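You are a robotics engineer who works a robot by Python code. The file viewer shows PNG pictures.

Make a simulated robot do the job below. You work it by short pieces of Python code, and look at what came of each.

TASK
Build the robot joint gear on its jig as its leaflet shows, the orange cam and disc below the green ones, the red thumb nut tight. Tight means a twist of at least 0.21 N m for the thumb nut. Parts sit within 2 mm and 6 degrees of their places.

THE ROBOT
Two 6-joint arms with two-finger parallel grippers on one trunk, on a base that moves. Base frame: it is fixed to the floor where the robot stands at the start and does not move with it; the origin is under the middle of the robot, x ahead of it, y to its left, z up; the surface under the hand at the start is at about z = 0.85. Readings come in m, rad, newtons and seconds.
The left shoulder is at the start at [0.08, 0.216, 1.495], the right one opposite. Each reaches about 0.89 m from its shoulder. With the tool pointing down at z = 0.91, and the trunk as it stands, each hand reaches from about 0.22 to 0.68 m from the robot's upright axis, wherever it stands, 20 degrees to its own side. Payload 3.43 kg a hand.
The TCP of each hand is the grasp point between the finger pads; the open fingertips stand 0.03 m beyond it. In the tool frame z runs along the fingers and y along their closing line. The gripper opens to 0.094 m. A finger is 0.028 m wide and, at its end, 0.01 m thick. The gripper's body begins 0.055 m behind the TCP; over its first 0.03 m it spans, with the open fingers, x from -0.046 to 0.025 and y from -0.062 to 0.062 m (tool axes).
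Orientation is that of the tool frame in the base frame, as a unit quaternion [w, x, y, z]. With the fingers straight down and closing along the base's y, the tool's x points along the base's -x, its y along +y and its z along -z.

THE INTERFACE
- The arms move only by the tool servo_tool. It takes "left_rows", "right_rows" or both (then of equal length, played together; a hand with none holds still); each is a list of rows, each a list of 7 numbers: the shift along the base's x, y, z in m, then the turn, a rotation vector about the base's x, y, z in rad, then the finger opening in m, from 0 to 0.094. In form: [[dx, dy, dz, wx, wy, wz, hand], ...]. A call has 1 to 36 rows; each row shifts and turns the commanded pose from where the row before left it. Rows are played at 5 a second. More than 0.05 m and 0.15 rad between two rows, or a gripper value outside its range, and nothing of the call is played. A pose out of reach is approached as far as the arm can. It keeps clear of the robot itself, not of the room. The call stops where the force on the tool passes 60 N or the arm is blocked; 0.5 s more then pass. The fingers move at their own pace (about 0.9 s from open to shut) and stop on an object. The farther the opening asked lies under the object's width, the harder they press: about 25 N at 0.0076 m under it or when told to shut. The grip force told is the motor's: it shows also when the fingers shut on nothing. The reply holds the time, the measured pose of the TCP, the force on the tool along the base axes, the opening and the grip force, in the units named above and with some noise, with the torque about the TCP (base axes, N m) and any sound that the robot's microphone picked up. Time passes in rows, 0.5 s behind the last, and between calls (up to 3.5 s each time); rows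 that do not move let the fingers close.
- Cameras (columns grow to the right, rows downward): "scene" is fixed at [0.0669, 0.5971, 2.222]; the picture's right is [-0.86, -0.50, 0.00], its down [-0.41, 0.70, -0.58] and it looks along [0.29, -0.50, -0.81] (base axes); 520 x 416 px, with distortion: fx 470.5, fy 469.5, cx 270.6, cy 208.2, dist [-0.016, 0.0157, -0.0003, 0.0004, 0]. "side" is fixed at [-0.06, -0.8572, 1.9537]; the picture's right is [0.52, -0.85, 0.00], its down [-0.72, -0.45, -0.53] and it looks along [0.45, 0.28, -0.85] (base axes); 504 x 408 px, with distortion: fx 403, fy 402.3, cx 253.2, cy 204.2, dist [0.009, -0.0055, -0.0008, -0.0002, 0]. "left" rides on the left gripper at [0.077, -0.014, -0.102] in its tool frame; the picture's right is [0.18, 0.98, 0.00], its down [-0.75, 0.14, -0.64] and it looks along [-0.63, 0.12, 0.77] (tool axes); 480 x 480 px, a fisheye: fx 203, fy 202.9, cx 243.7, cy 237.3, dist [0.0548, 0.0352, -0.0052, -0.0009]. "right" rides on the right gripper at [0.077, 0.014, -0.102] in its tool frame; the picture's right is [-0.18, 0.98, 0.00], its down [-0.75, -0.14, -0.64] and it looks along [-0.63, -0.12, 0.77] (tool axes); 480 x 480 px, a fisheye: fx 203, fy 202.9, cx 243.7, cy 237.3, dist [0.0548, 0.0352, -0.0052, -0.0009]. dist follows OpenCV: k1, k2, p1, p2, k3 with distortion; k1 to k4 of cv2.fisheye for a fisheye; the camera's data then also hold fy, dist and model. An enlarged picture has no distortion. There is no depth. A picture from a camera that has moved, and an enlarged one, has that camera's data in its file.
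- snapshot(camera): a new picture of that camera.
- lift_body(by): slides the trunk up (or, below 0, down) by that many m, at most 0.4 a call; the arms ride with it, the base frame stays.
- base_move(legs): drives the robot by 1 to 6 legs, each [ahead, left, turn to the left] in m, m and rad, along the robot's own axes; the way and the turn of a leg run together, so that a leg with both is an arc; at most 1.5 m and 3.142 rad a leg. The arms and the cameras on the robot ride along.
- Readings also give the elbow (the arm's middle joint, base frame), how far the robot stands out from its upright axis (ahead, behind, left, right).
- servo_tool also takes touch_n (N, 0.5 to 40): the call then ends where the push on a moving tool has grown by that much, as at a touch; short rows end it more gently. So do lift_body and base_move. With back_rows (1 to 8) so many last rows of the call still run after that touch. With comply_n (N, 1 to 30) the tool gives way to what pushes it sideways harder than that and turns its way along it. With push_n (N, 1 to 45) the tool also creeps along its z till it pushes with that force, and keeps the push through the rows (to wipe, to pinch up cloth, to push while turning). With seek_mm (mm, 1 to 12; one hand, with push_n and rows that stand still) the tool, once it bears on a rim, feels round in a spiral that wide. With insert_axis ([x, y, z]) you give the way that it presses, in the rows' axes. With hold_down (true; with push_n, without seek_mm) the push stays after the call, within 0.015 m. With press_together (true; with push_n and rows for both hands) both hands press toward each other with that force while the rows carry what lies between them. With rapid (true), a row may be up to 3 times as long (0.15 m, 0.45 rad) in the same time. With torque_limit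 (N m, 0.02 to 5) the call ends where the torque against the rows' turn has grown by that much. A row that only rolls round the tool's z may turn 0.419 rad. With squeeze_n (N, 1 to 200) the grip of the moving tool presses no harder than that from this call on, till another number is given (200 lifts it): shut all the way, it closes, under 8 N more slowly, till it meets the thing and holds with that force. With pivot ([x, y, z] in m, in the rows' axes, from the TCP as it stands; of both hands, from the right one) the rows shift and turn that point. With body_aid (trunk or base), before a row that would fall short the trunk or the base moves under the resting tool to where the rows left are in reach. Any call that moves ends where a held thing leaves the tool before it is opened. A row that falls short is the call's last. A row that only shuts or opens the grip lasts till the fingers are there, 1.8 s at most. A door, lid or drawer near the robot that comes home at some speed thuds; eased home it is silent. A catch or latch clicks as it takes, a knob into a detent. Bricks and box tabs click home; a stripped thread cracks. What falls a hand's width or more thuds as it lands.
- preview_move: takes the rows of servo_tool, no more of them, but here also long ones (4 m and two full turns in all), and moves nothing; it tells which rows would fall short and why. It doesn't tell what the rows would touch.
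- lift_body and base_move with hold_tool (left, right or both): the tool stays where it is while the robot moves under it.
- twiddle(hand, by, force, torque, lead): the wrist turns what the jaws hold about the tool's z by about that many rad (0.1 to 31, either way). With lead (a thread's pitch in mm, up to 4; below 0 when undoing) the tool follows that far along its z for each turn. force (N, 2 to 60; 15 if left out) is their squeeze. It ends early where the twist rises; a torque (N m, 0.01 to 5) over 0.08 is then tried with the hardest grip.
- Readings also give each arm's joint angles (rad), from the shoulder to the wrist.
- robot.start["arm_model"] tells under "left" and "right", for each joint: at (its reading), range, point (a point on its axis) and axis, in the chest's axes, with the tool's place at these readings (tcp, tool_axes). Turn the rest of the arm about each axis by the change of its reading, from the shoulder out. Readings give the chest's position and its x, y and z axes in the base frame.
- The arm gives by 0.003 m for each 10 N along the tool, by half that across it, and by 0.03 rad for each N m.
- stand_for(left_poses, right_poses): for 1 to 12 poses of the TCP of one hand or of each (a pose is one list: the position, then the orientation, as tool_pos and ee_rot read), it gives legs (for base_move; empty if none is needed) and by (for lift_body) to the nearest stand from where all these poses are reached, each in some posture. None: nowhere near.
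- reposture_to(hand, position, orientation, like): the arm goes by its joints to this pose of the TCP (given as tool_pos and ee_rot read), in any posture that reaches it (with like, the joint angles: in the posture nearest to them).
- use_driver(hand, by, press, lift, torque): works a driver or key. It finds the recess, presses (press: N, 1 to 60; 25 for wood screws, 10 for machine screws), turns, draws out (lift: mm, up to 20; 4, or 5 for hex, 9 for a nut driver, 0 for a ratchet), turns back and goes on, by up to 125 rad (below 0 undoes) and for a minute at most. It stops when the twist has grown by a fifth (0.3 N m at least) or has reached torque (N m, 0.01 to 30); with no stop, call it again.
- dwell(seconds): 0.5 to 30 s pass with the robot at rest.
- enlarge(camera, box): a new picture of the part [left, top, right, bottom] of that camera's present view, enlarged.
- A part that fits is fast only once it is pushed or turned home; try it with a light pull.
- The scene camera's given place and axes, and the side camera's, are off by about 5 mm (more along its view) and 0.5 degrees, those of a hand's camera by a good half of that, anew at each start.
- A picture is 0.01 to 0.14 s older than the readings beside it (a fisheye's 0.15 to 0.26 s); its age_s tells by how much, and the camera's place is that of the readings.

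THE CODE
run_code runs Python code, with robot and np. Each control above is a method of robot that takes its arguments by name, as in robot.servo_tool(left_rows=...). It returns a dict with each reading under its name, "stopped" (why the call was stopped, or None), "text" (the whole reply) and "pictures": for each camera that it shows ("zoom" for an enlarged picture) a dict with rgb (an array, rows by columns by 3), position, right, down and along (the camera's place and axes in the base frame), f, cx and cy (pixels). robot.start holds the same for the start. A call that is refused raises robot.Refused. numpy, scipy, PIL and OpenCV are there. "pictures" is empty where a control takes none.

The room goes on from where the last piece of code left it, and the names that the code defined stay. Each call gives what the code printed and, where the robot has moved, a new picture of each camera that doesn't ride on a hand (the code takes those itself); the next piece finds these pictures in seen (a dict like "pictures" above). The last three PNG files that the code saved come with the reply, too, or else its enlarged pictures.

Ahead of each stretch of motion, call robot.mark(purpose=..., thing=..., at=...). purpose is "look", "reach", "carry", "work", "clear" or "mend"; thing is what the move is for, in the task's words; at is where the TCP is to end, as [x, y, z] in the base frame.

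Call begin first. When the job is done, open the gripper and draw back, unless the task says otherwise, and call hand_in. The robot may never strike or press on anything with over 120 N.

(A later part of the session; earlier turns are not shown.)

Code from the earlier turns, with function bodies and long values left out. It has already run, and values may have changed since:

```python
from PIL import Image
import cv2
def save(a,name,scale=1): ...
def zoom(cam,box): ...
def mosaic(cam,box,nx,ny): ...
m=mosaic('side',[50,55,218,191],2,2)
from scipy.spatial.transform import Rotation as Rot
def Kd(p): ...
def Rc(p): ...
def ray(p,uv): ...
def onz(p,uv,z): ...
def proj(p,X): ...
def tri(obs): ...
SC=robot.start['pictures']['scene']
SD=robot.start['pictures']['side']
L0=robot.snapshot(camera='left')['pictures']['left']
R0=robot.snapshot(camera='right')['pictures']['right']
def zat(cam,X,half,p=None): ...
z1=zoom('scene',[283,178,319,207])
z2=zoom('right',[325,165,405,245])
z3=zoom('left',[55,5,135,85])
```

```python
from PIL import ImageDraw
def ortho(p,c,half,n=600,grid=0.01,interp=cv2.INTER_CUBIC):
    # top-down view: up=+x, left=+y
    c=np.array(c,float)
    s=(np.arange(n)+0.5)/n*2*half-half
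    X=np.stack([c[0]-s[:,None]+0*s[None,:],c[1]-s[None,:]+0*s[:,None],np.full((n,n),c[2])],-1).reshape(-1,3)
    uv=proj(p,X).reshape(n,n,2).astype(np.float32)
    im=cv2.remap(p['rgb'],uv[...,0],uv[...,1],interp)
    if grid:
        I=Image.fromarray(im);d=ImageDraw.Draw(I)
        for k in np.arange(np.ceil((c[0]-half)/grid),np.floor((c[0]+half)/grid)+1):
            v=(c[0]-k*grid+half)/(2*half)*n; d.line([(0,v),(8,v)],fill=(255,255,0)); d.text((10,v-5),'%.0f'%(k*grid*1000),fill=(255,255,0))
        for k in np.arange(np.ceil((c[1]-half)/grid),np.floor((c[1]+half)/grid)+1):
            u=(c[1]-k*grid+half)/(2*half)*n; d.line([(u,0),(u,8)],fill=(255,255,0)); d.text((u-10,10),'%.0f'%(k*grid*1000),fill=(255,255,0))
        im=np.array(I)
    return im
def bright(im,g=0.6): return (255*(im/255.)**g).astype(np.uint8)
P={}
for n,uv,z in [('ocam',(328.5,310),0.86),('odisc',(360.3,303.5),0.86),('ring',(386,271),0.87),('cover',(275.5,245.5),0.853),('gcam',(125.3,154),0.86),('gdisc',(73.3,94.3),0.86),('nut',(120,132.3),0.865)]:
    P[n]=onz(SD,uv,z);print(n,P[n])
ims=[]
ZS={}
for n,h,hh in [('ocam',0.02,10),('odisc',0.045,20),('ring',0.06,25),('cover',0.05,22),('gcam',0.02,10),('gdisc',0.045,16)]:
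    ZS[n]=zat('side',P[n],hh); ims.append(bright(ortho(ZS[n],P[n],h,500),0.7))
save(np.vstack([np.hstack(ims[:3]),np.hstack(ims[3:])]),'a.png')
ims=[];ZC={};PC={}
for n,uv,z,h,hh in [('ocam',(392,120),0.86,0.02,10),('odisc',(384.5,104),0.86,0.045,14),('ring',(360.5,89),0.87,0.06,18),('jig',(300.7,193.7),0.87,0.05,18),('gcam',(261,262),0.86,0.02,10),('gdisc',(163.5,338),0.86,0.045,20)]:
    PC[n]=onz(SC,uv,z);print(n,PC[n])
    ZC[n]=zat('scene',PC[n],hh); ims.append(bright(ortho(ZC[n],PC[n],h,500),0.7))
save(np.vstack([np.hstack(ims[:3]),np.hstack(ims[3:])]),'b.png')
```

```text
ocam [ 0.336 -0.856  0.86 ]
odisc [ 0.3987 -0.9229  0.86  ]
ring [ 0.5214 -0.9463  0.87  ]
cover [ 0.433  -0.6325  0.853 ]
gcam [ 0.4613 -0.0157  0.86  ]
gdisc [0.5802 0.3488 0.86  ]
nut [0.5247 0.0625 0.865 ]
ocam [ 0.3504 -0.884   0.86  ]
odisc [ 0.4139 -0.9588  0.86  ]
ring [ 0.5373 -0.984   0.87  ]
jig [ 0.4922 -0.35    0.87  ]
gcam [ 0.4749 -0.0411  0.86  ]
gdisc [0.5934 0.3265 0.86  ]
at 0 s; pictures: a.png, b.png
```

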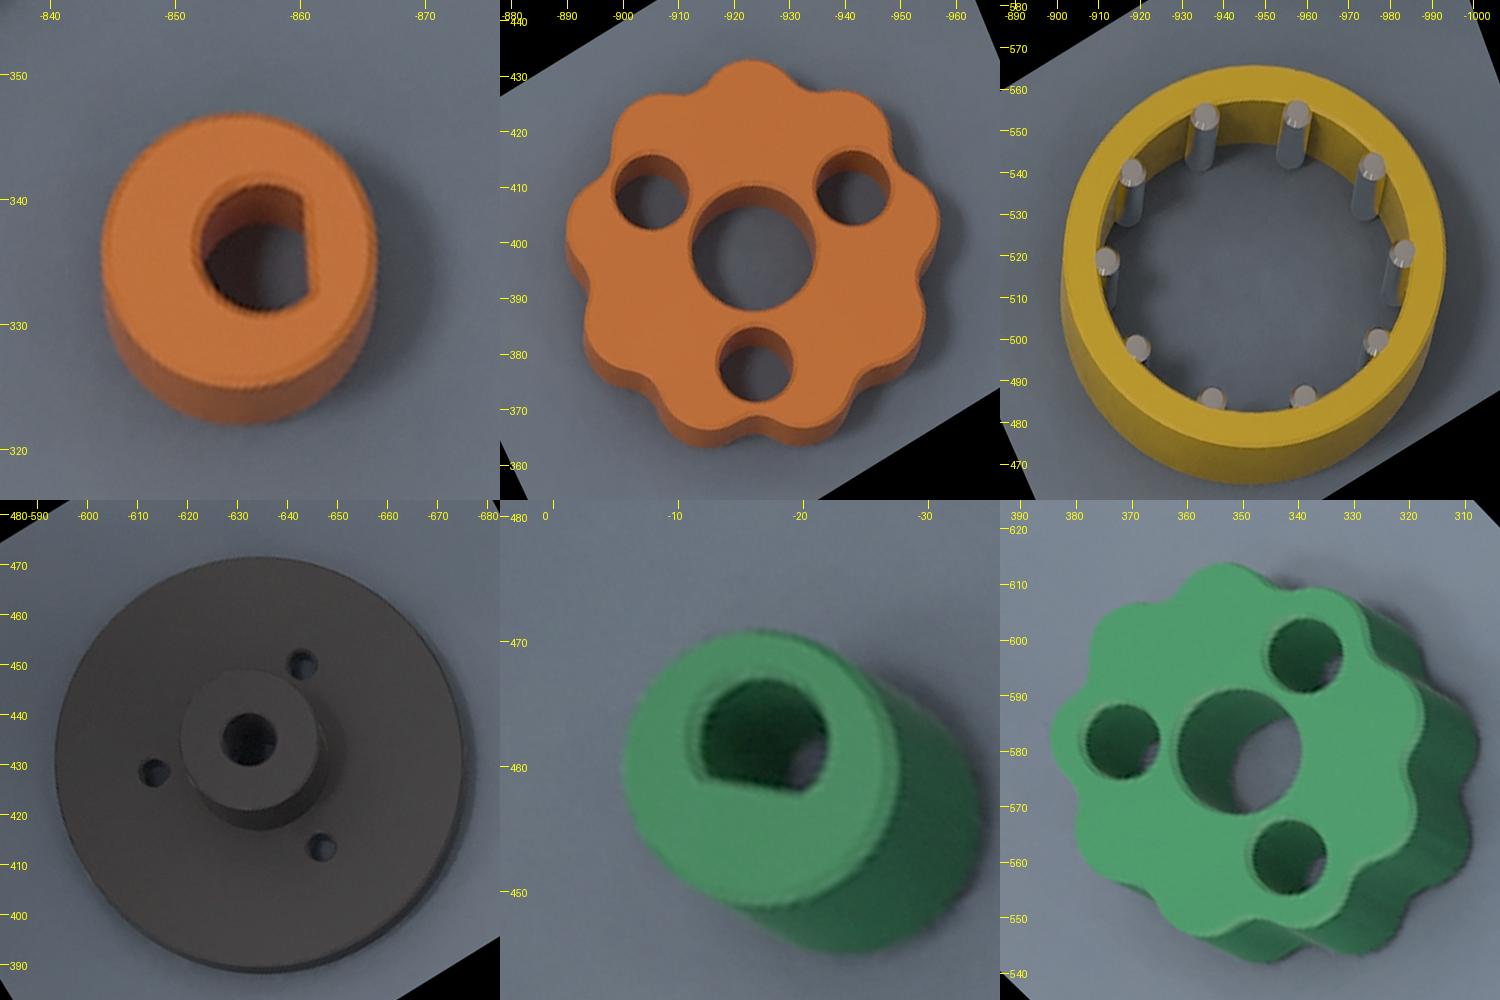

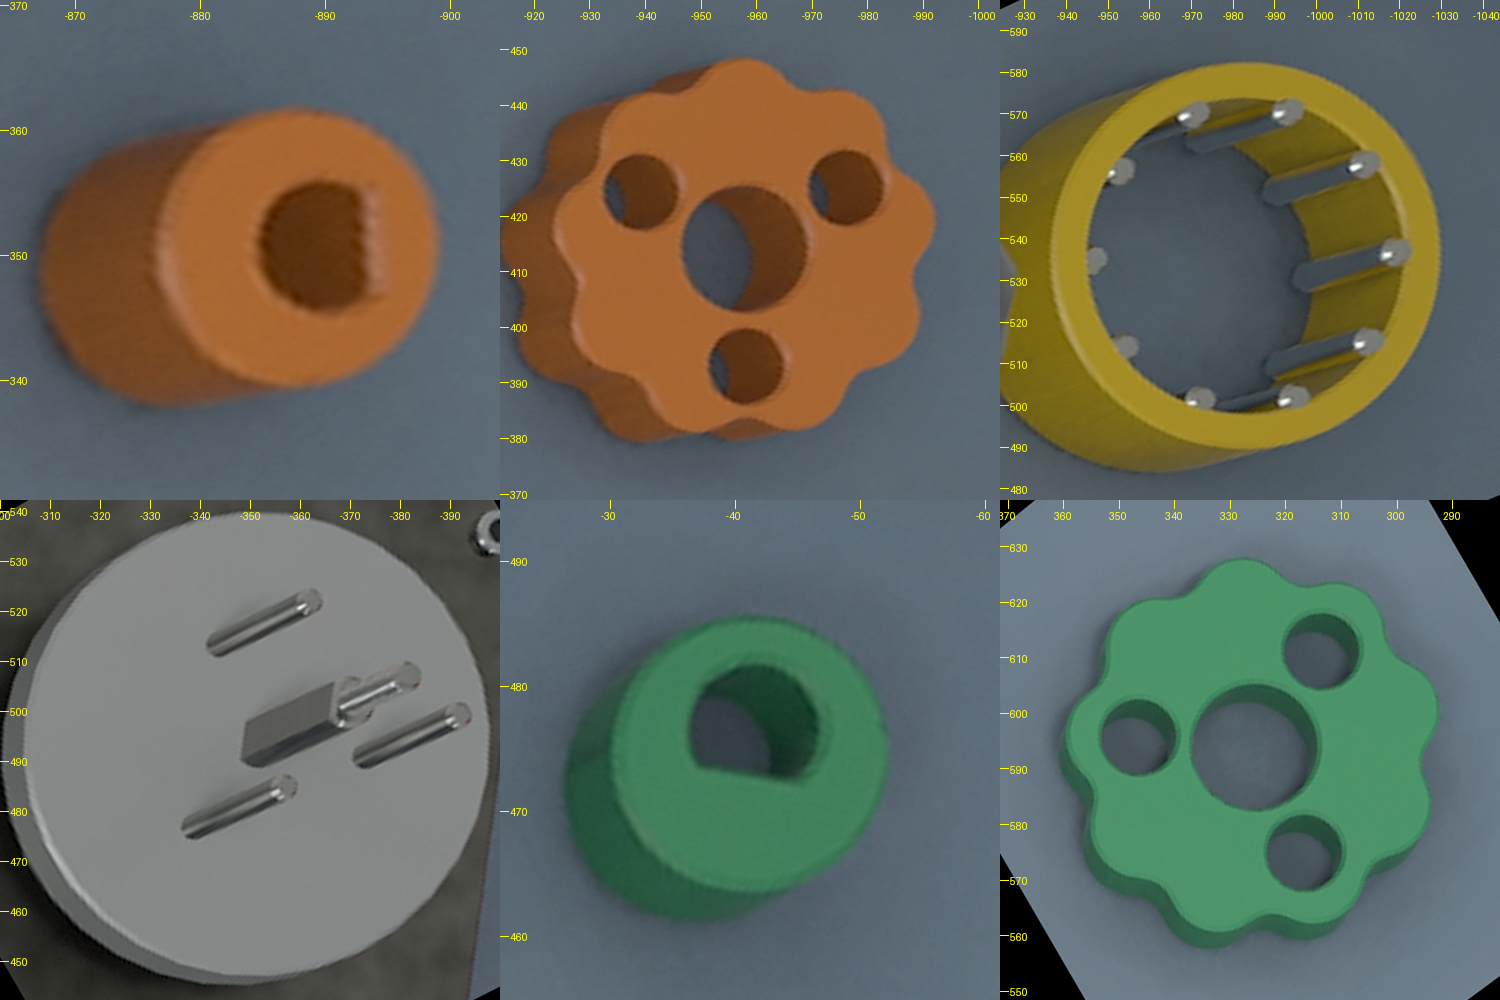

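```python
za=zat('scene',[0.3922,-0.4753+0.05,1.0],20)
zb=zat('side',[0.6372,-0.0198,1.19],30)
zc=zoom('right',[270,160,390,280])
zd=zoom('right',[100,180,220,300])
save(np.hstack([bright(za['rgb'])[:408],bright(zb['rgb'])[:408]]),'a.png',1.8)
save(np.hstack([bright(zd['rgb']),bright(zc['rgb'])]),'b.png',1.8)
ze=zat('side',[0.3922,-0.4753,1.0],40)
save(bright(ze['rgb']),'c.png',2)
```

```text
at 0 s; pictures: a.png, b.png, c.png
```

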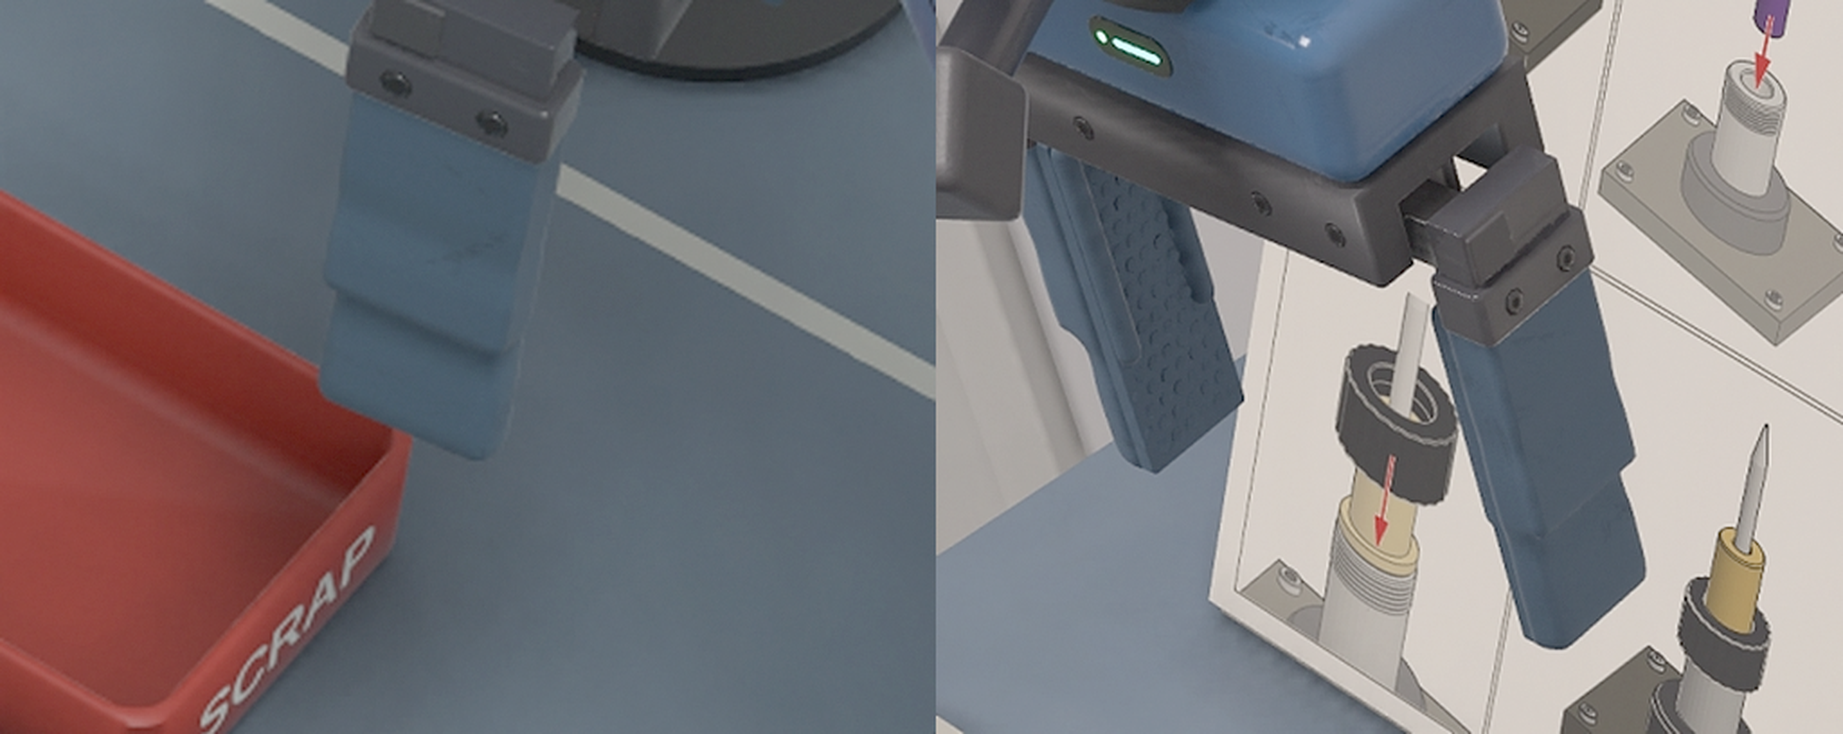

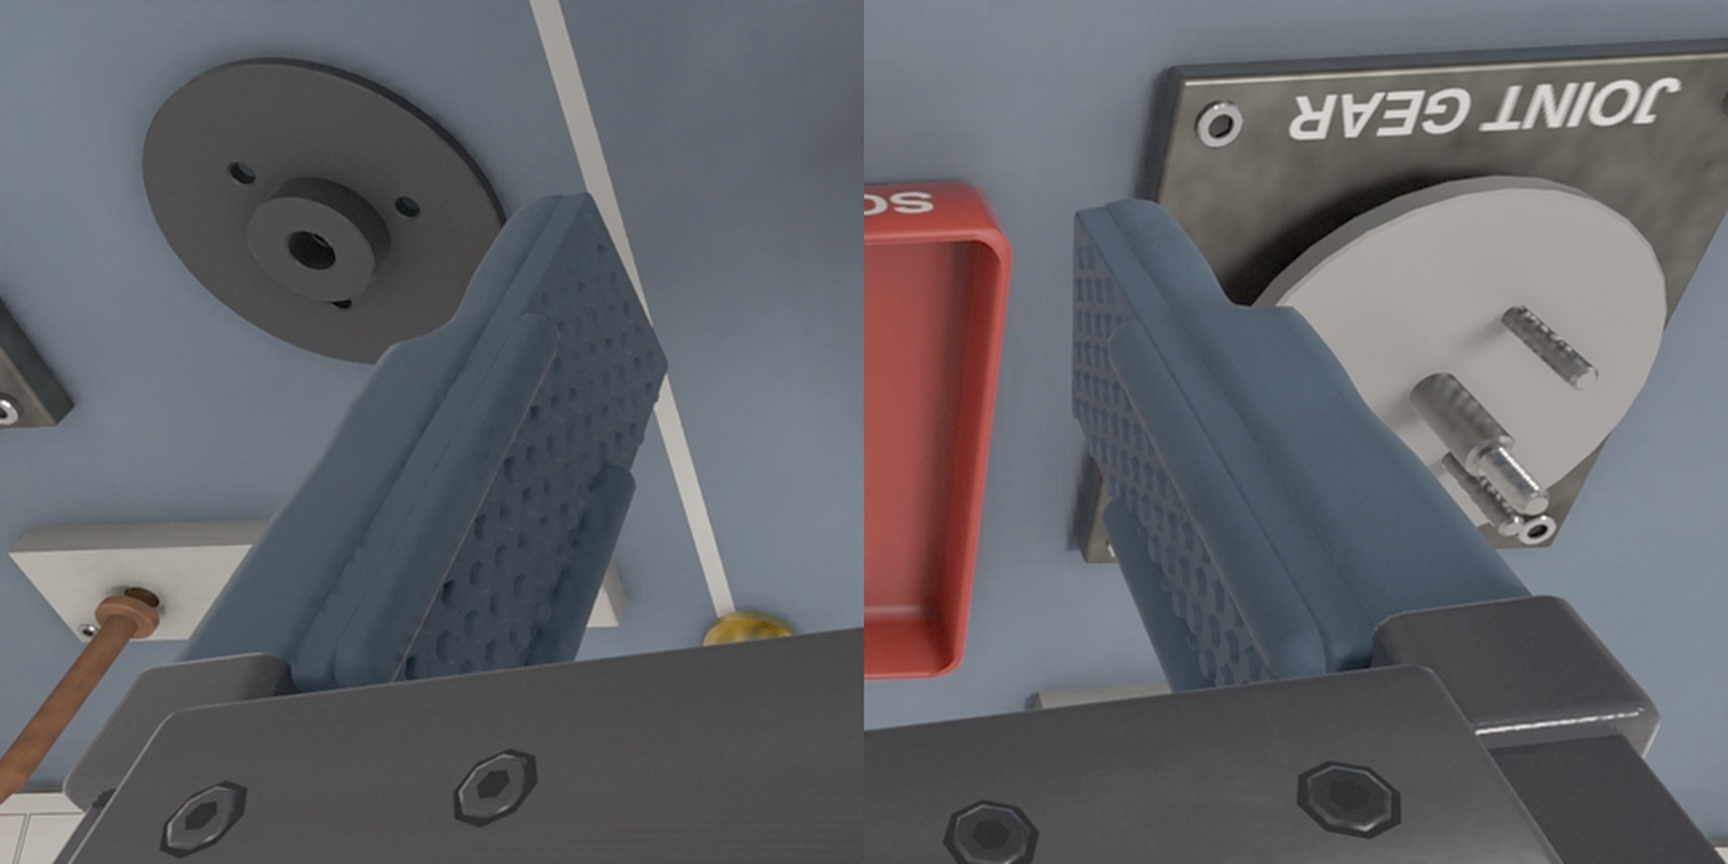

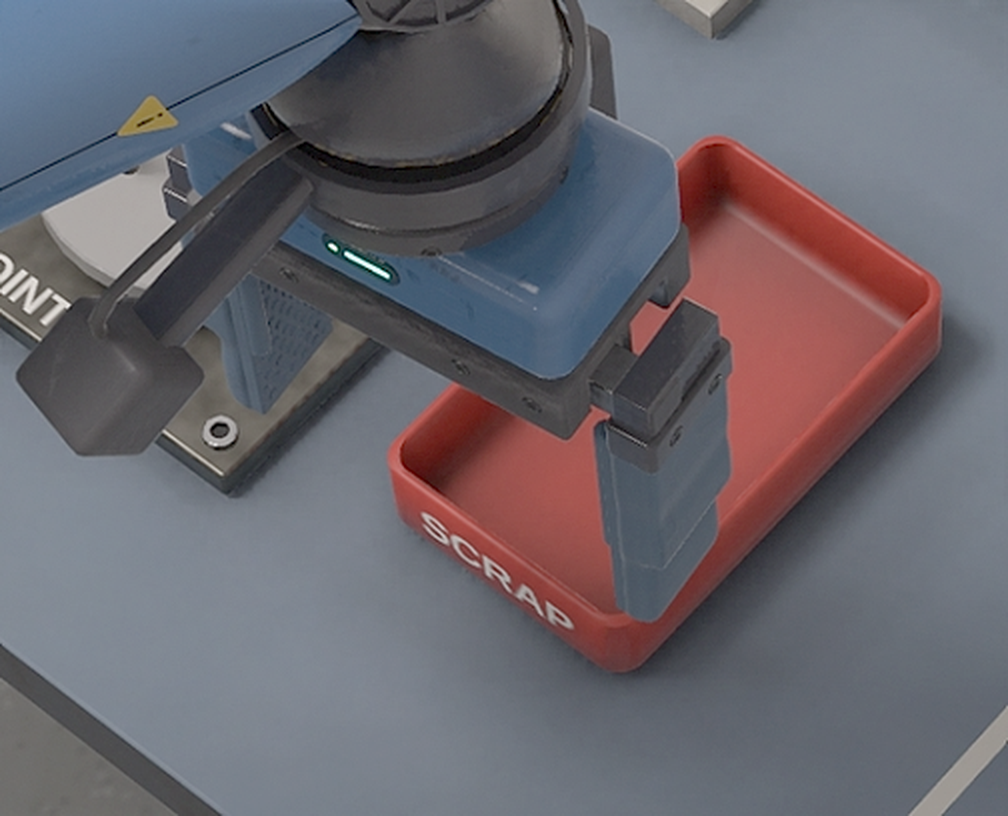

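```python
F0={}
for i,uv in enumerate([(476,797),(683,919),(540,1079),(330,951)]):
    F0['J%d'%i]=onz(SC,(240+uv[0]/8.406,85+uv[1]/8.42),0.862)+[-0.008,0.018,0]
for i,uv in enumerate([(811,507),(1023,664),(821,891),(608,722)]):
    F0['W%d'%i]=onz(SC,(110+uv[0]/8.406,215+uv[1]/8.42),0.862)+[-0.008,0.015,0]
zt=zoom('side',[250,180,420,330])
for i,uv in enumerate([(192,205),(263,253),(220,311),(148,258)]):
    F0['T%d'%i]=onz(zt,uv,0.862)+[0.005,-0.008,0]
print(F0)
cams0={'scene':SC,'side':SD,'left':L0,'right':R0}
ZF={};rows=[]
for c,p in cams0.items():
    row=[]
    for n,X in F0.items():
        u,v=proj(p,X)[0];H,W=p['rgb'].shape[:2]
        ok=5<u<W-5 and 5<v<H-5 and (X-p['position'])@p['along']>0.05
        im=np.zeros((160,160,3),np.uint8)
        if ok:
            try:
                ZF[c,n]=zat(c,X,14 if c in('scene','side') else 25,p)
                im=ortho(ZF[c,n],X,0.03,160,grid=0)
            except Exception as e: print(c,n,e)
        row.append(bright(im,0.7))
    rows.append(np.hstack(row))
save(np.vstack(rows),'a.png')
```

```text
{'J0': array([ 0.5308, -0.388 ,  0.862 ]), 'J1': array([ 0.4212, -0.3733,  0.862 ]), 'J2': array([ 0.4352, -0.2675,  0.862 ]), 'J3': array([ 0.5446, -0.2816,  0.862 ]), 'W0': array([0.5934, 0.1051, 0.862 ]), 'W1': array([0.4874, 0.1193, 0.862 ]), 'W2': array([0.5018, 0.2312, 0.862 ]), 'W3': array([0.6077, 0.2166, 0.862 ]), 'T0': array([ 0.464 , -0.7525,  0.862 ]), 'T1': array([ 0.4539, -0.8421,  0.862 ]), 'T2': array([ 0.3727, -0.8317,  0.862 ]), 'T3': array([ 0.3849, -0.7409,  0.862 ])}
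at 0 s; pictures: a.png
```

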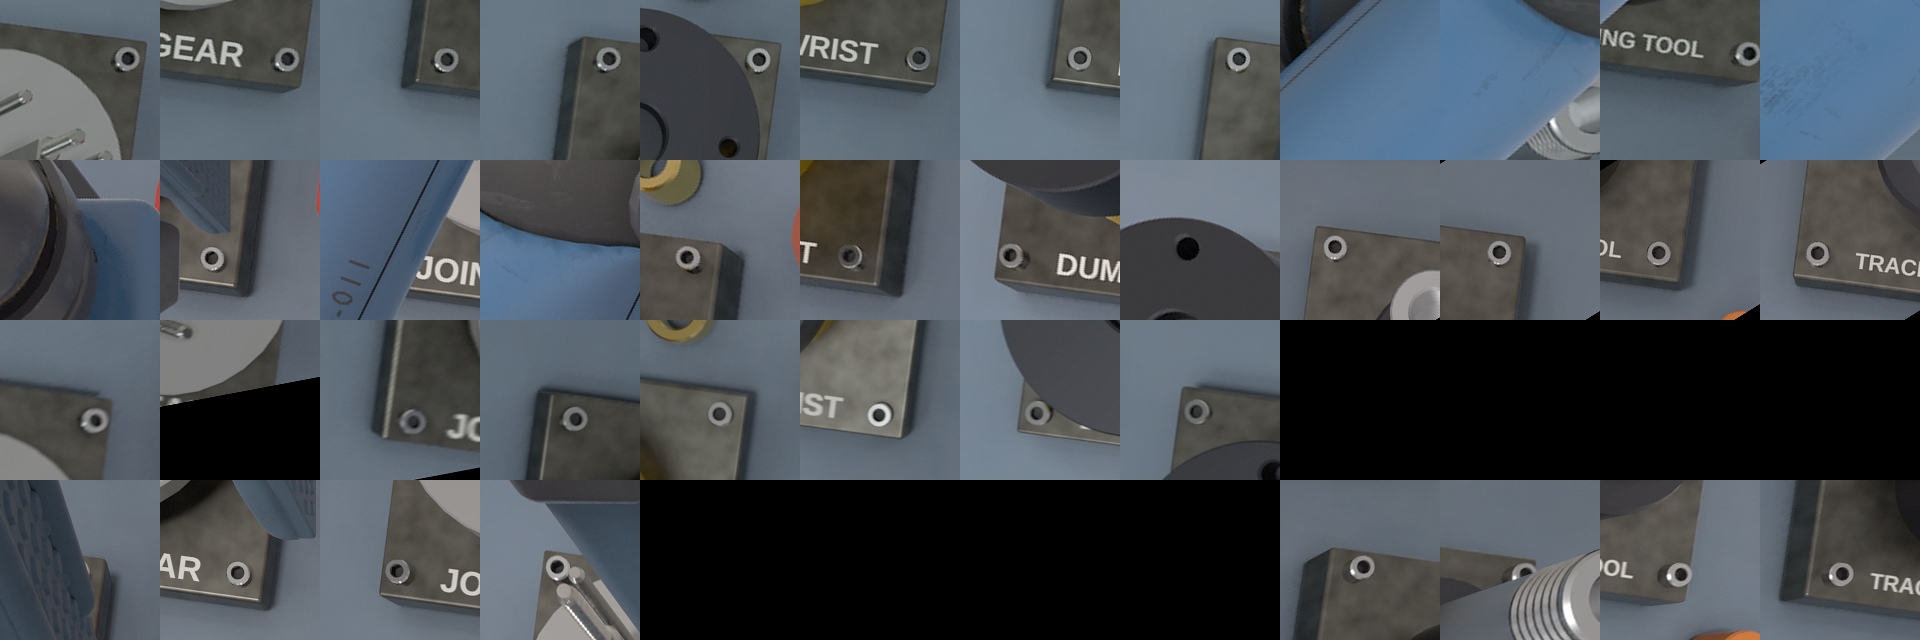

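```python
from scipy import ndimage as ndi
def o2w(c,half,n,u,v): return np.array([c[0]-((v+0.5)/n*2*half-half),c[1]-((u+0.5)/n*2*half-half),c[2]])
def find_screw(p,X,half=0.008):
    n=160
    im=ortho(p,X,half,n,grid=0); g=im.mean(2).astype(np.float32)
    s=n/(2*half); k=int(0.0036*s); yy,xx=np.mgrid[-k:k+1,-k:k+1]; r=np.hypot(xx,yy)/s
    a=(r<0.0019);b=(r>0.0025)&(r<0.0035)
    T=b/b.sum()-a/a.sum()
    lg=np.log(g+8)
    R=cv2.filter2D(lg,-1,T.astype(np.float32)); R[:k]=R[-k:]=-9;R[:,:k]=R[:,-k:]=-9
    v,u=np.unravel_index(R.argmax(),R.shape); sc=R.max()
    # radial edges
    u=float(u);v=float(v)
    for it in range(3):
        th=np.linspace(0,2*np.pi,48,endpoint=False);rr=np.linspace(0.0014,0.0032,40)*s
        pr=ndi.map_coordinates(ndi.gaussian_filter(g,1),[v+np.sin(th)[:,None]*rr,u+np.cos(th)[:,None]*rr],order=1)
        e=np.gradient(pr,axis=1).argmax(1);re=rr[e]
        A=np.c_[np.cos(th),np.sin(th),np.ones(48)];w=np.ones(48)
        for _ in range(5):
            x=np.linalg.lstsq(A*w[:,None],re*w,rcond=None)[0];w=1/np.sqrt(1+((A@x-re)/1.5)**2)
        u+=x[0];v+=x[1]
    Xw=o2w(X,half,n,u,v)
    im=bright(im,0.7).copy();cv2.circle(im,(int(round(u)),int(round(v))),int(round(x[2])),(255,0,0),1)
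    return proj(p,Xw)[0],sc,im
guess={'scene':dict(J0=(127,59),J1=(127,59),J2=(126,59),J3=(127,59),W0=(119,59),W1=(119,58),W2=(119,58),W3=(119,59),T2=(147,54)),
'side':dict(J1=(52,98),W0=(48,98),W1=(50,96),W2=(50,95),T0=(55,87),T1=(59,92),T2=(58,93),T3=(58,93)),
'left':dict(J0=(95,100),J2=(93,101),J3=(95,99),W0=(80,93),W1=(79,95),W2=(77,92),W3=(76,91)),
'right':dict(J1=(78,93),J2=(77,91),J3=(77,87),T0=(82,87),T2=(80,95),T3=(81,94))}
OBS=[];ims=[]
def meta(p): return {k:v for k,v in p.items() if k!='rgb'}
for c in guess:
    for n,(u,v) in guess[c].items():
        X=o2w(F0[n],0.03,160,u,v)
        z=zat(c,X,8 if c in('scene','side') else 15,cams0[c])
        uv,sc,im=find_screw(z,X);OBS.append((c,meta(z),uv,n));ims.append(im)
while len(ims)%10: ims.append(ims[0]*0)
save(np.vstack([np.hstack(ims[i:i+10]) for i in range(0,len(ims),10)]),'a.png')
for o in OBS:
    if o[0] in('left','right'): print(o[0],o[1]['position'],o[1]['along'],o[1]['right'])
# finger corners
ZT={}
ims=[]
for h,p in [('right',R0),('left',L0)]:
    tp=np.array(robot.start[h+'_tool_pos']);q=robot.start[h+'_ee_rot'];Rt=Rot.from_quat([*q[1:],q[0]]).as_matrix()
    print(h,tp,q,Rt.T@(p['position']-tp),Rt.T@Rc(p))
    for sy in(-1,1):
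        z=zat(h,tp+Rt@[0,sy*0.047,0.03],25,p);ZT[h,sy]=z
        im=cv2.resize(bright(z['rgb']),None,fx=1.5,fy=1.5,interpolation=cv2.INTER_CUBIC)
        for sx in(-1,1):
            u,v=(proj(z,tp+Rt@[sx*0.014,sy*0.047,0.03])[0]+0.5)*1.5-0.5
            cv2.circle(im,(int(u),int(v)),4,(255,0,0),1)
        ims.append(im)
save(np.vstack([np.hstack(ims[:2]),np.hstack(ims[2:])]),'b.png')
```

```text
left [ 0.561  -0.0339  1.2845] [ 0.6315  0.1195 -0.7662] [-0.1846  0.9828  0.0013]
left [ 0.561  -0.0339  1.2845] [ 0.6315  0.1195 -0.7662] [-0.1846  0.9828  0.0013]
left [ 0.561  -0.0339  1.2845] [ 0.6315  0.1195 -0.7662] [-0.1846  0.9828  0.0013]
left [ 0.561  -0.0339  1.2845] [ 0.6315  0.1195 -0.7662] [-0.1846  0.9828  0.0013]
left [ 0.561  -0.0339  1.2845] [ 0.6315  0.1195 -0.7662] [-0.1846  0.9828  0.0013]
left [ 0.561  -0.0339  1.2845] [ 0.6315  0.1195 -0.7662] [-0.1846  0.9828  0.0013]
left [ 0.561  -0.0339  1.2845] [ 0.6315  0.1195 -0.7662] [-0.1846  0.9828  0.0013]
right [ 0.3135 -0.4594  1.1008] [ 0.6313 -0.1174 -0.7665] [0.1844 0.9828 0.0013]
right [ 0.3135 -0.4594  1.1008] [ 0.6313 -0.1174 -0.7665] [0.1844 0.9828 0.0013]
right [ 0.3135 -0.4594  1.1008] [ 0.6313 -0.1174 -0.7665] [0.1844 0.9828 0.0013]
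right [ 0.3135 -0.4594  1.1008] [ 0.6313 -0.1174 -0.7665] [0.1844 0.9828 0.0013]
right [ 0.3135 -0.4594  1.1008] [ 0.6313 -0.1174 -0.7665] [0.1844 0.9828 0.0013]
right [ 0.3135 -0.4594  1.1008] [ 0.6313 -0.1174 -0.7665] [0.1844 0.9828 0.0013]
right [ 0.3922 -0.4753  1.    ] [0.0, 0.001, 1.0, 0.0] [ 0.0787  0.0157 -0.1008] [[-0.1824 -0.7536 -0.6315]
 [ 0.9832 -0.1406 -0.1161]
 [-0.0013 -0.6422  0.7665]]
left [ 0.6372 -0.0198  1.1828] [0.001, 0.0, 1.0, 0.0] [ 0.076  -0.0141 -0.1019] [[ 0.1846 -0.7545 -0.63  ]
 [ 0.9828  0.1407  0.1195]
 [-0.0017 -0.6411  0.7675]]
at 0 s; pictures: a.png, b.png
```

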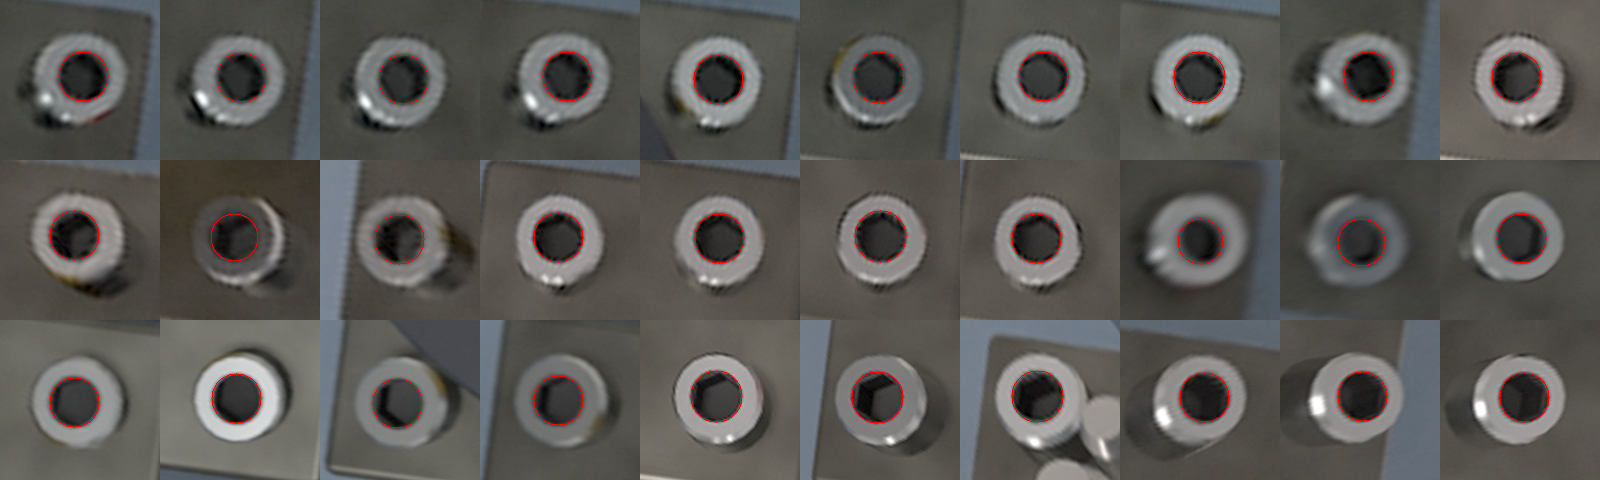

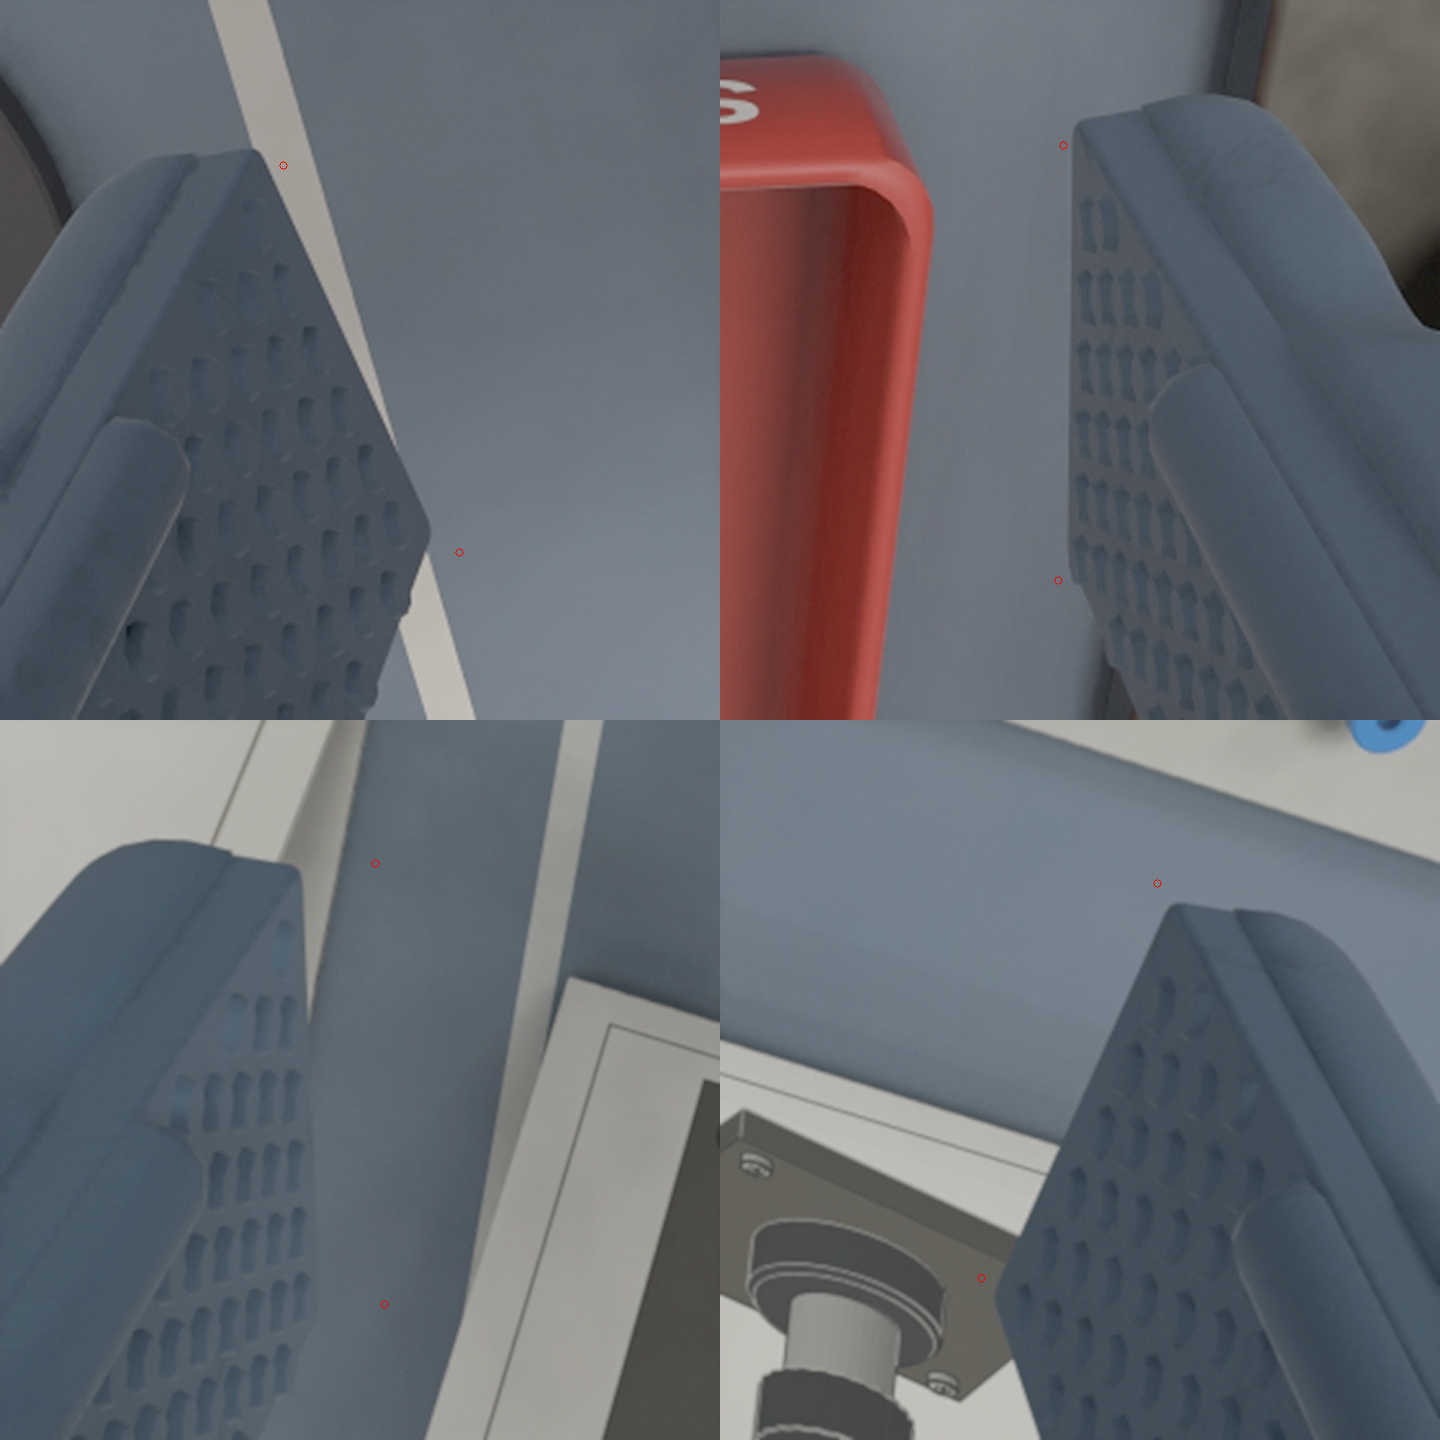

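```python
for i in range(4):
    r=robot.snapshot(camera='right'); print(list(r.keys()) if i==0 else '', r.get('right_tool_pos'), r['pictures']['right']['position'],r['pictures']['right']['along'],r['pictures']['right']['age_s'])
print(r['text'])
print(robot.start['text'])
print([m for m in dir(robot) if not m.startswith('_')])
r=robot.preview_move(left_rows=[[-0.05,0.36,-0.15,0,0,0,0.094],[0,0,-0.15,0,0,0,0.094]]);print(r)
```

```text
['stopped', 'text', 'taken', 'pictures'] None [ 0.3135 -0.4594  1.1008] [ 0.6313 -0.1174 -0.7665] 0.201
 None [ 0.3135 -0.4594  1.1008] [ 0.6313 -0.1174 -0.7665] 0.201
 None [ 0.3135 -0.4594  1.1008] [ 0.6313 -0.1174 -0.7665] 0.201
 None [ 0.3135 -0.4594  1.1008] [ 0.6313 -0.1174 -0.7665] 0.201
taken
clock: 0.0
left_tool_pos: [0.6372, -0.0198, 1.1828]
left_ee_rot: [0.001, 0.0, 1.0, 0.0]
left_contact_force: [0.2, 0.3, 0.5]
left_ft_torque: [-0.01, 0.0, 0.0]
left_finger_gap: 0.094
left_finger_force: 0.0
left_joint angles: [-0.398, 0.867, 0.0, 1.133, 0.0, -2.0, 0.398]
left_elbow: [0.3569, 0.0994, 1.2906]
right_tool_pos: [0.3922, -0.4753, 1.0]
right_ee_rot: [0.0, 0.001, 1.0, 0.0]
right_contact_force: [0.2, 0.9, 0.5]
right_ft_torque: [0.01, -0.01, 0.0]
right_finger_gap: 0.094
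right_finger_force: 0.1
right_joint angles: [0.693, 0.152, 0.0, 1.733, 0.0, -1.885, -0.691]
right_elbow: [0.1514, -0.2736, 1.1432]
trunk travel left (down, up): [-0.826, 0.014]
robot x, y, heading: [0.0004, -0.0, 0.001]
stands out: [0.689, 0.337, 0.307, 0.536]
chest position: [0.0011, 0.0001, 1.4951]
chest axes: [[1.0, 0.0, -0.0003], [0.0, 1.0, 0.0001], [0.0003, -0.0001, 1.0]]
['Refused', 'start']
{'stopped': None, 'text': 'left hand would fall short: row 1 (row 1: joint 5 at its end (1 is at the shoulder); short by 0.367 m and 0.0 rad; another posture of the arm reaches the last pose; with body_aid the robot looks for a place from which the rows are in reach)', 'left hand would fall short': 'row 1 (row 1: joint 5 at its end (1 is at the shoulder); short by 0.367 m and 0.0 rad; another posture of the arm reaches the last pose; with body_aid the robot looks for a place from which the rows are in reach)', 'pictures': {}}
at 0 s; pictures: scene, side
```

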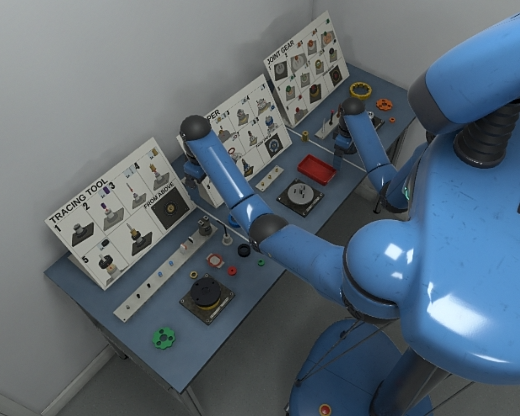

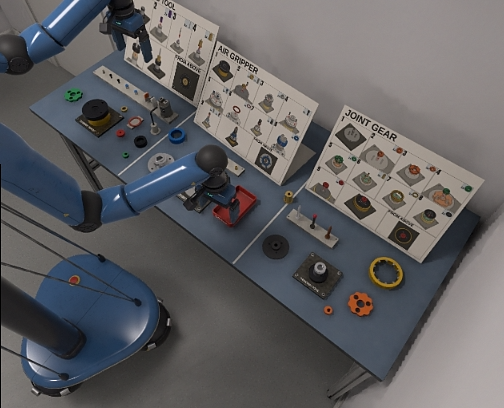

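```python
from scipy.optimize import least_squares
def orthon(M):
    U,S,Vt=np.linalg.svd(M);return U@Vt
MP={'left':np.array([0.077,-0.014,-0.102]),'right':np.array([0.077,0.014,-0.102])}
MR={'left':orthon(np.array([[0.1835,-0.754,-0.6307],[0.983,0.1407,0.1178],[0,-0.6416,0.767]])),
    'right':orthon(np.array([[-0.1835,-0.754,-0.6307],[0.983,-0.1407,-0.1178],[0,-0.6416,0.767]]))}
def tool_from_cam(h,p):
    Rt=orthon(Rc(p))@MR[h].T
    return np.array(p['position'])-Rt@MP[h],Rt
FOBS=[]
for h,sy,sx,uv in [('right',-1,1,(258,148)),('right',-1,-1,(432,532)),('right',1,1,(354,119)),('right',1,-1,(349,565)),('left',-1,1,(301,148)),('left',-1,-1,(321,592)),('left',1,1,(453,182)),('left',1,-1,(274,577))]:
    FOBS.append((h,meta(ZT[h,sy]),(np.array(uv)+0.5)/1.5-0.5,sx,sy))
CN=['scene','side','left','right']
CAL={c:np.zeros(6) for c in CN}
def cor(c,p,cal=None):
    d=(CAL if cal is None else cal)[c]; q=dict(p); R=orthon(Rc(p))
    q['position']=np.array(p['position'])+R@d[:3]; R=R@Rot.from_rotvec(d[3:]).as_matrix()
    q['right'],q['down'],q['along']=R.T; return q
def angres(p,X,uv):
    v=ray(p,uv)[0]; d=X-p['position']; e=d-v*(d@v)
    a=np.cross(v,p['right']);a/=np.linalg.norm(a);b=np.cross(v,a)
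    return np.array([e@a,e@b])
def BA(pose_sig=0.0005,rot_sig=0.001,verbose=True):
    names=sorted({o[3] for o in OBS})
    views=sorted({(o[0],tuple(o[1]['position'])) for o in OBS if o[0] in('left','right')})
    def un(x):
        cal={c:x[6*i:6*i+6] for i,c in enumerate(CN)}; k=24
        F={n:x[k+3*i:k+3*i+3] for i,n in enumerate(names)};k+=3*len(names)
        V={v:x[k+6*i:k+6*i+6] for i,v in enumerate(views)};k+=6*len(views)
        return cal,F,V,x[k:]
    def f(x,show=False):
        cal,F,V,fg=un(x);r=[]
        for c,p,uv,n in OBS:
            cc=cal
            if c in('left','right'): cc={c:cal[c]+V[c,tuple(p['position'])]}
            e=angres(cor(c,p,cc),F[n],uv); r+=list(e/0.00012)
            if show and np.linalg.norm(e)>0.0002: print(c,n,e*1000)
        for h,p,uv,sx,sy in FOBS:
            t,Rt=tool_from_cam(h,p); e=angres(cor(h,p,cal),t+Rt@(fg*[sx,sy,1]),uv); r+=list(e/0.0002)
            if show: print(h,sx,sy,e*1000)
        for c in CN:
            s=[.005,.005,.01,.009,.009,.009] if c in('scene','side') else [.003,.003,.004,.005,.005,.005]
            r+=list(cal[c]/s)
        for v in views: r+=list(V[v]/([pose_sig]*3+[rot_sig]*3))
        r+=list((fg-[0.014,0.0472,0.03])/[0.0005,0.0004,0.0006])
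        for g in 'JWT':
            zz=np.array([F[n][2] for n in names if n[0]==g and len(n)==2]); r+=list((zz-zz.mean())/0.00005)
        zz=np.array([F[g+'0'][2] for g in 'JWT']); r+=list((zz-zz.mean())/ZSAME)
        return np.array(r)
    x0=np.r_[np.concatenate([CAL[c] for c in CN]),np.concatenate([F0[n] for n in names]),np.zeros(6*len(views)),[0.014,0.047,0.03]]
    s=least_squares(f,x0,x_scale=0.001,loss='soft_l1',f_scale=2)
    cal,F,V,fg=un(s.x); sd=un(np.sqrt(np.diag(np.linalg.pinv(s.jac.T@s.jac))))
    if verbose:
        f(s.x,True); print('cost',s.cost)
        for c in CN: print(c,cal[c]*1000,sd[0][c]*1000)
        for n in names: print(n,F[n],sd[1][n]*1000)
        for v in views: print(v[0],np.array(v[1]),V[v]*1000)
        print(fg)
    CAL.update(cal);F0.update(F);return V
ZSAME=0.005
V=BA()
```

```text
right 1 -1 [0.0026 0.0678]
right -1 -1 [ 0.1075 -0.0978]
right 1 1 [ 0.1255 -0.0166]
right -1 1 [-0.4347  0.0131]
left 1 -1 [ 0.0083 -0.0325]
left -1 -1 [0.1969 0.042 ]
left 1 1 [-0.1644  0.0352]
left -1 1 [ 0.0251 -0.0098]
cost 11.125351645308807
scene [ 1.0841  1.8036 -6.7644 -9.908   0.6014  3.7702] [2.563  2.8247 2.6237 1.7033 1.4659 1.3865]
side [ 4.2533 -0.88   -3.397  -3.912   3.4474  5.2118] [2.2962 2.7575 3.2561 2.1271 1.8451 1.2762]
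left [ 1.463  -0.9095  6.6822  1.2985 -0.6747  1.8328] [0.2826 0.5113 1.2313 2.0285 1.6394 1.2583]
right [ 2.9769 -0.2881  2.028   6.6653 -4.4993 -3.007 ] [0.2899 0.5381 1.2641 2.118  1.6396 1.2902]
J0 [ 0.525  -0.3865  0.8614] [0.8368 0.5714 1.4372]
J1 [ 0.416  -0.3717  0.8614] [0.7788 0.4986 1.4365]
J2 [ 0.4303 -0.2668  0.8613] [0.7797 0.4959 1.4369]
J3 [ 0.5394 -0.2815  0.8614] [0.8351 0.4904 1.4371]
T0 [ 0.4613 -0.7527  0.8604] [1.1037 1.1531 1.6466]
T1 [ 0.4488 -0.844   0.8604] [1.1763 1.424  1.6474]
T2 [ 0.3673 -0.8328  0.8604] [1.0645 1.364  1.6489]
T3 [ 0.3798 -0.7415  0.8604] [0.9971 1.1029 1.645 ]
W0 [0.5903 0.1062 0.8617] [1.0122 0.8035 1.5326]
W1 [0.4852 0.1206 0.8617] [0.9575 0.8068 1.531 ]
W2 [0.5004 0.2316 0.8617] [1.0463 0.9928 1.5347]
W3 [0.6055 0.2172 0.8617] [1.1034 0.9961 1.5329]
left [ 0.561  -0.0339  1.2845] [ 0.2522 -0.3997  0.0585  0.2923  0.0496  0.478 ]
right [ 0.3135 -0.4594  1.1008] [-0.1233  0.4538 -0.0044 -0.0516 -0.3335  0.2528]
[0.0136 0.0474 0.0299]
at 0 s; pictures: none, as the robot has not moved
```

```python
def h2(uv,s=2): return (np.array(uv)+0.5)/s-0.5
a,b,c=cor('scene',z1),cor('right',z2),cor('left',z3)
print('A',tri([(a,h2((349,292))),(b,h2((452,773))),(c,h2((567,381)))]))
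print('C',tri([(a,h2((591,435))),(b,h2((555,561))),(c,h2((507,165)))]))
print('S',tri([(a,h2((527,235))),(b,h2((486,740))),(c,h2((437,218)))]))
JC=np.mean([F0['J%d'%i] for i in range(4)],0);print(JC)
def zof(p,uv,xy):
    v=ray(p,uv)[0];o=p['position'];t=((xy[:2]-o[:2])@v[:2])/(v[:2]@v[:2]);return o+t*v
print('plat',zof(a,h2((510,442)),JC))
zp=zof(a,h2((510,442)),JC)[2]
print('flat bottom',onz(a,h2([(470,438),(521,467)]),zp)-JC)
fb=onz(a,h2([(470,438),(521,467)]),zp)
print('flat top',zof(a,h2((481,316)),fb[0]),zof(a,h2((530,346)),fb[1]))
zt_=tri([(a,h2((591,435))),(b,h2((555,561))),(c,h2((507,165)))])[0][2]
pp=onz(a,h2([(349,292),(619,202),(591,435)]),zt_);print(pp,pp.mean(0));d=pp-pp.mean(0);print(np.hypot(d[:,0],d[:,1]),np.degrees(np.arctan2(d[:,1],d[:,0])))
```

```text
A (array([ 0.497 , -0.3187,  0.9043]), [np.float64(0.00010836244500683519), np.float64(0.0006930218239463629), np.float64(0.0006567644264456726)])
C (array([ 0.4609, -0.314 ,  0.9043]), [np.float64(0.0001587627902537336), np.float64(0.0004286871209668429), np.float64(0.00031261457324271286)])
S (array([ 0.4773, -0.3266,  0.9198]), [np.float64(0.00014730983656681423), np.float64(0.0005119691524668785), np.float64(0.0005311894382292939)])
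[ 0.4777 -0.3266  0.8614]
plat [ 0.4774 -0.3267  0.8773]
flat bottom [[ 0.0044  0.0018  0.0159]
 [-0.0032  0.0026  0.0159]]
flat top [ 0.4819 -0.3248  0.9023] [ 0.4746 -0.3239  0.9021]
[[ 0.4971 -0.3186  0.9043]
 [ 0.4748 -0.3477  0.9043]
 [ 0.461  -0.314   0.9043]] [ 0.4776 -0.3268  0.9043]
[0.0211 0.0211 0.0209] [ 22.681  -97.765  142.4697]
at 0 s; pictures: none, as the robot has not moved
```

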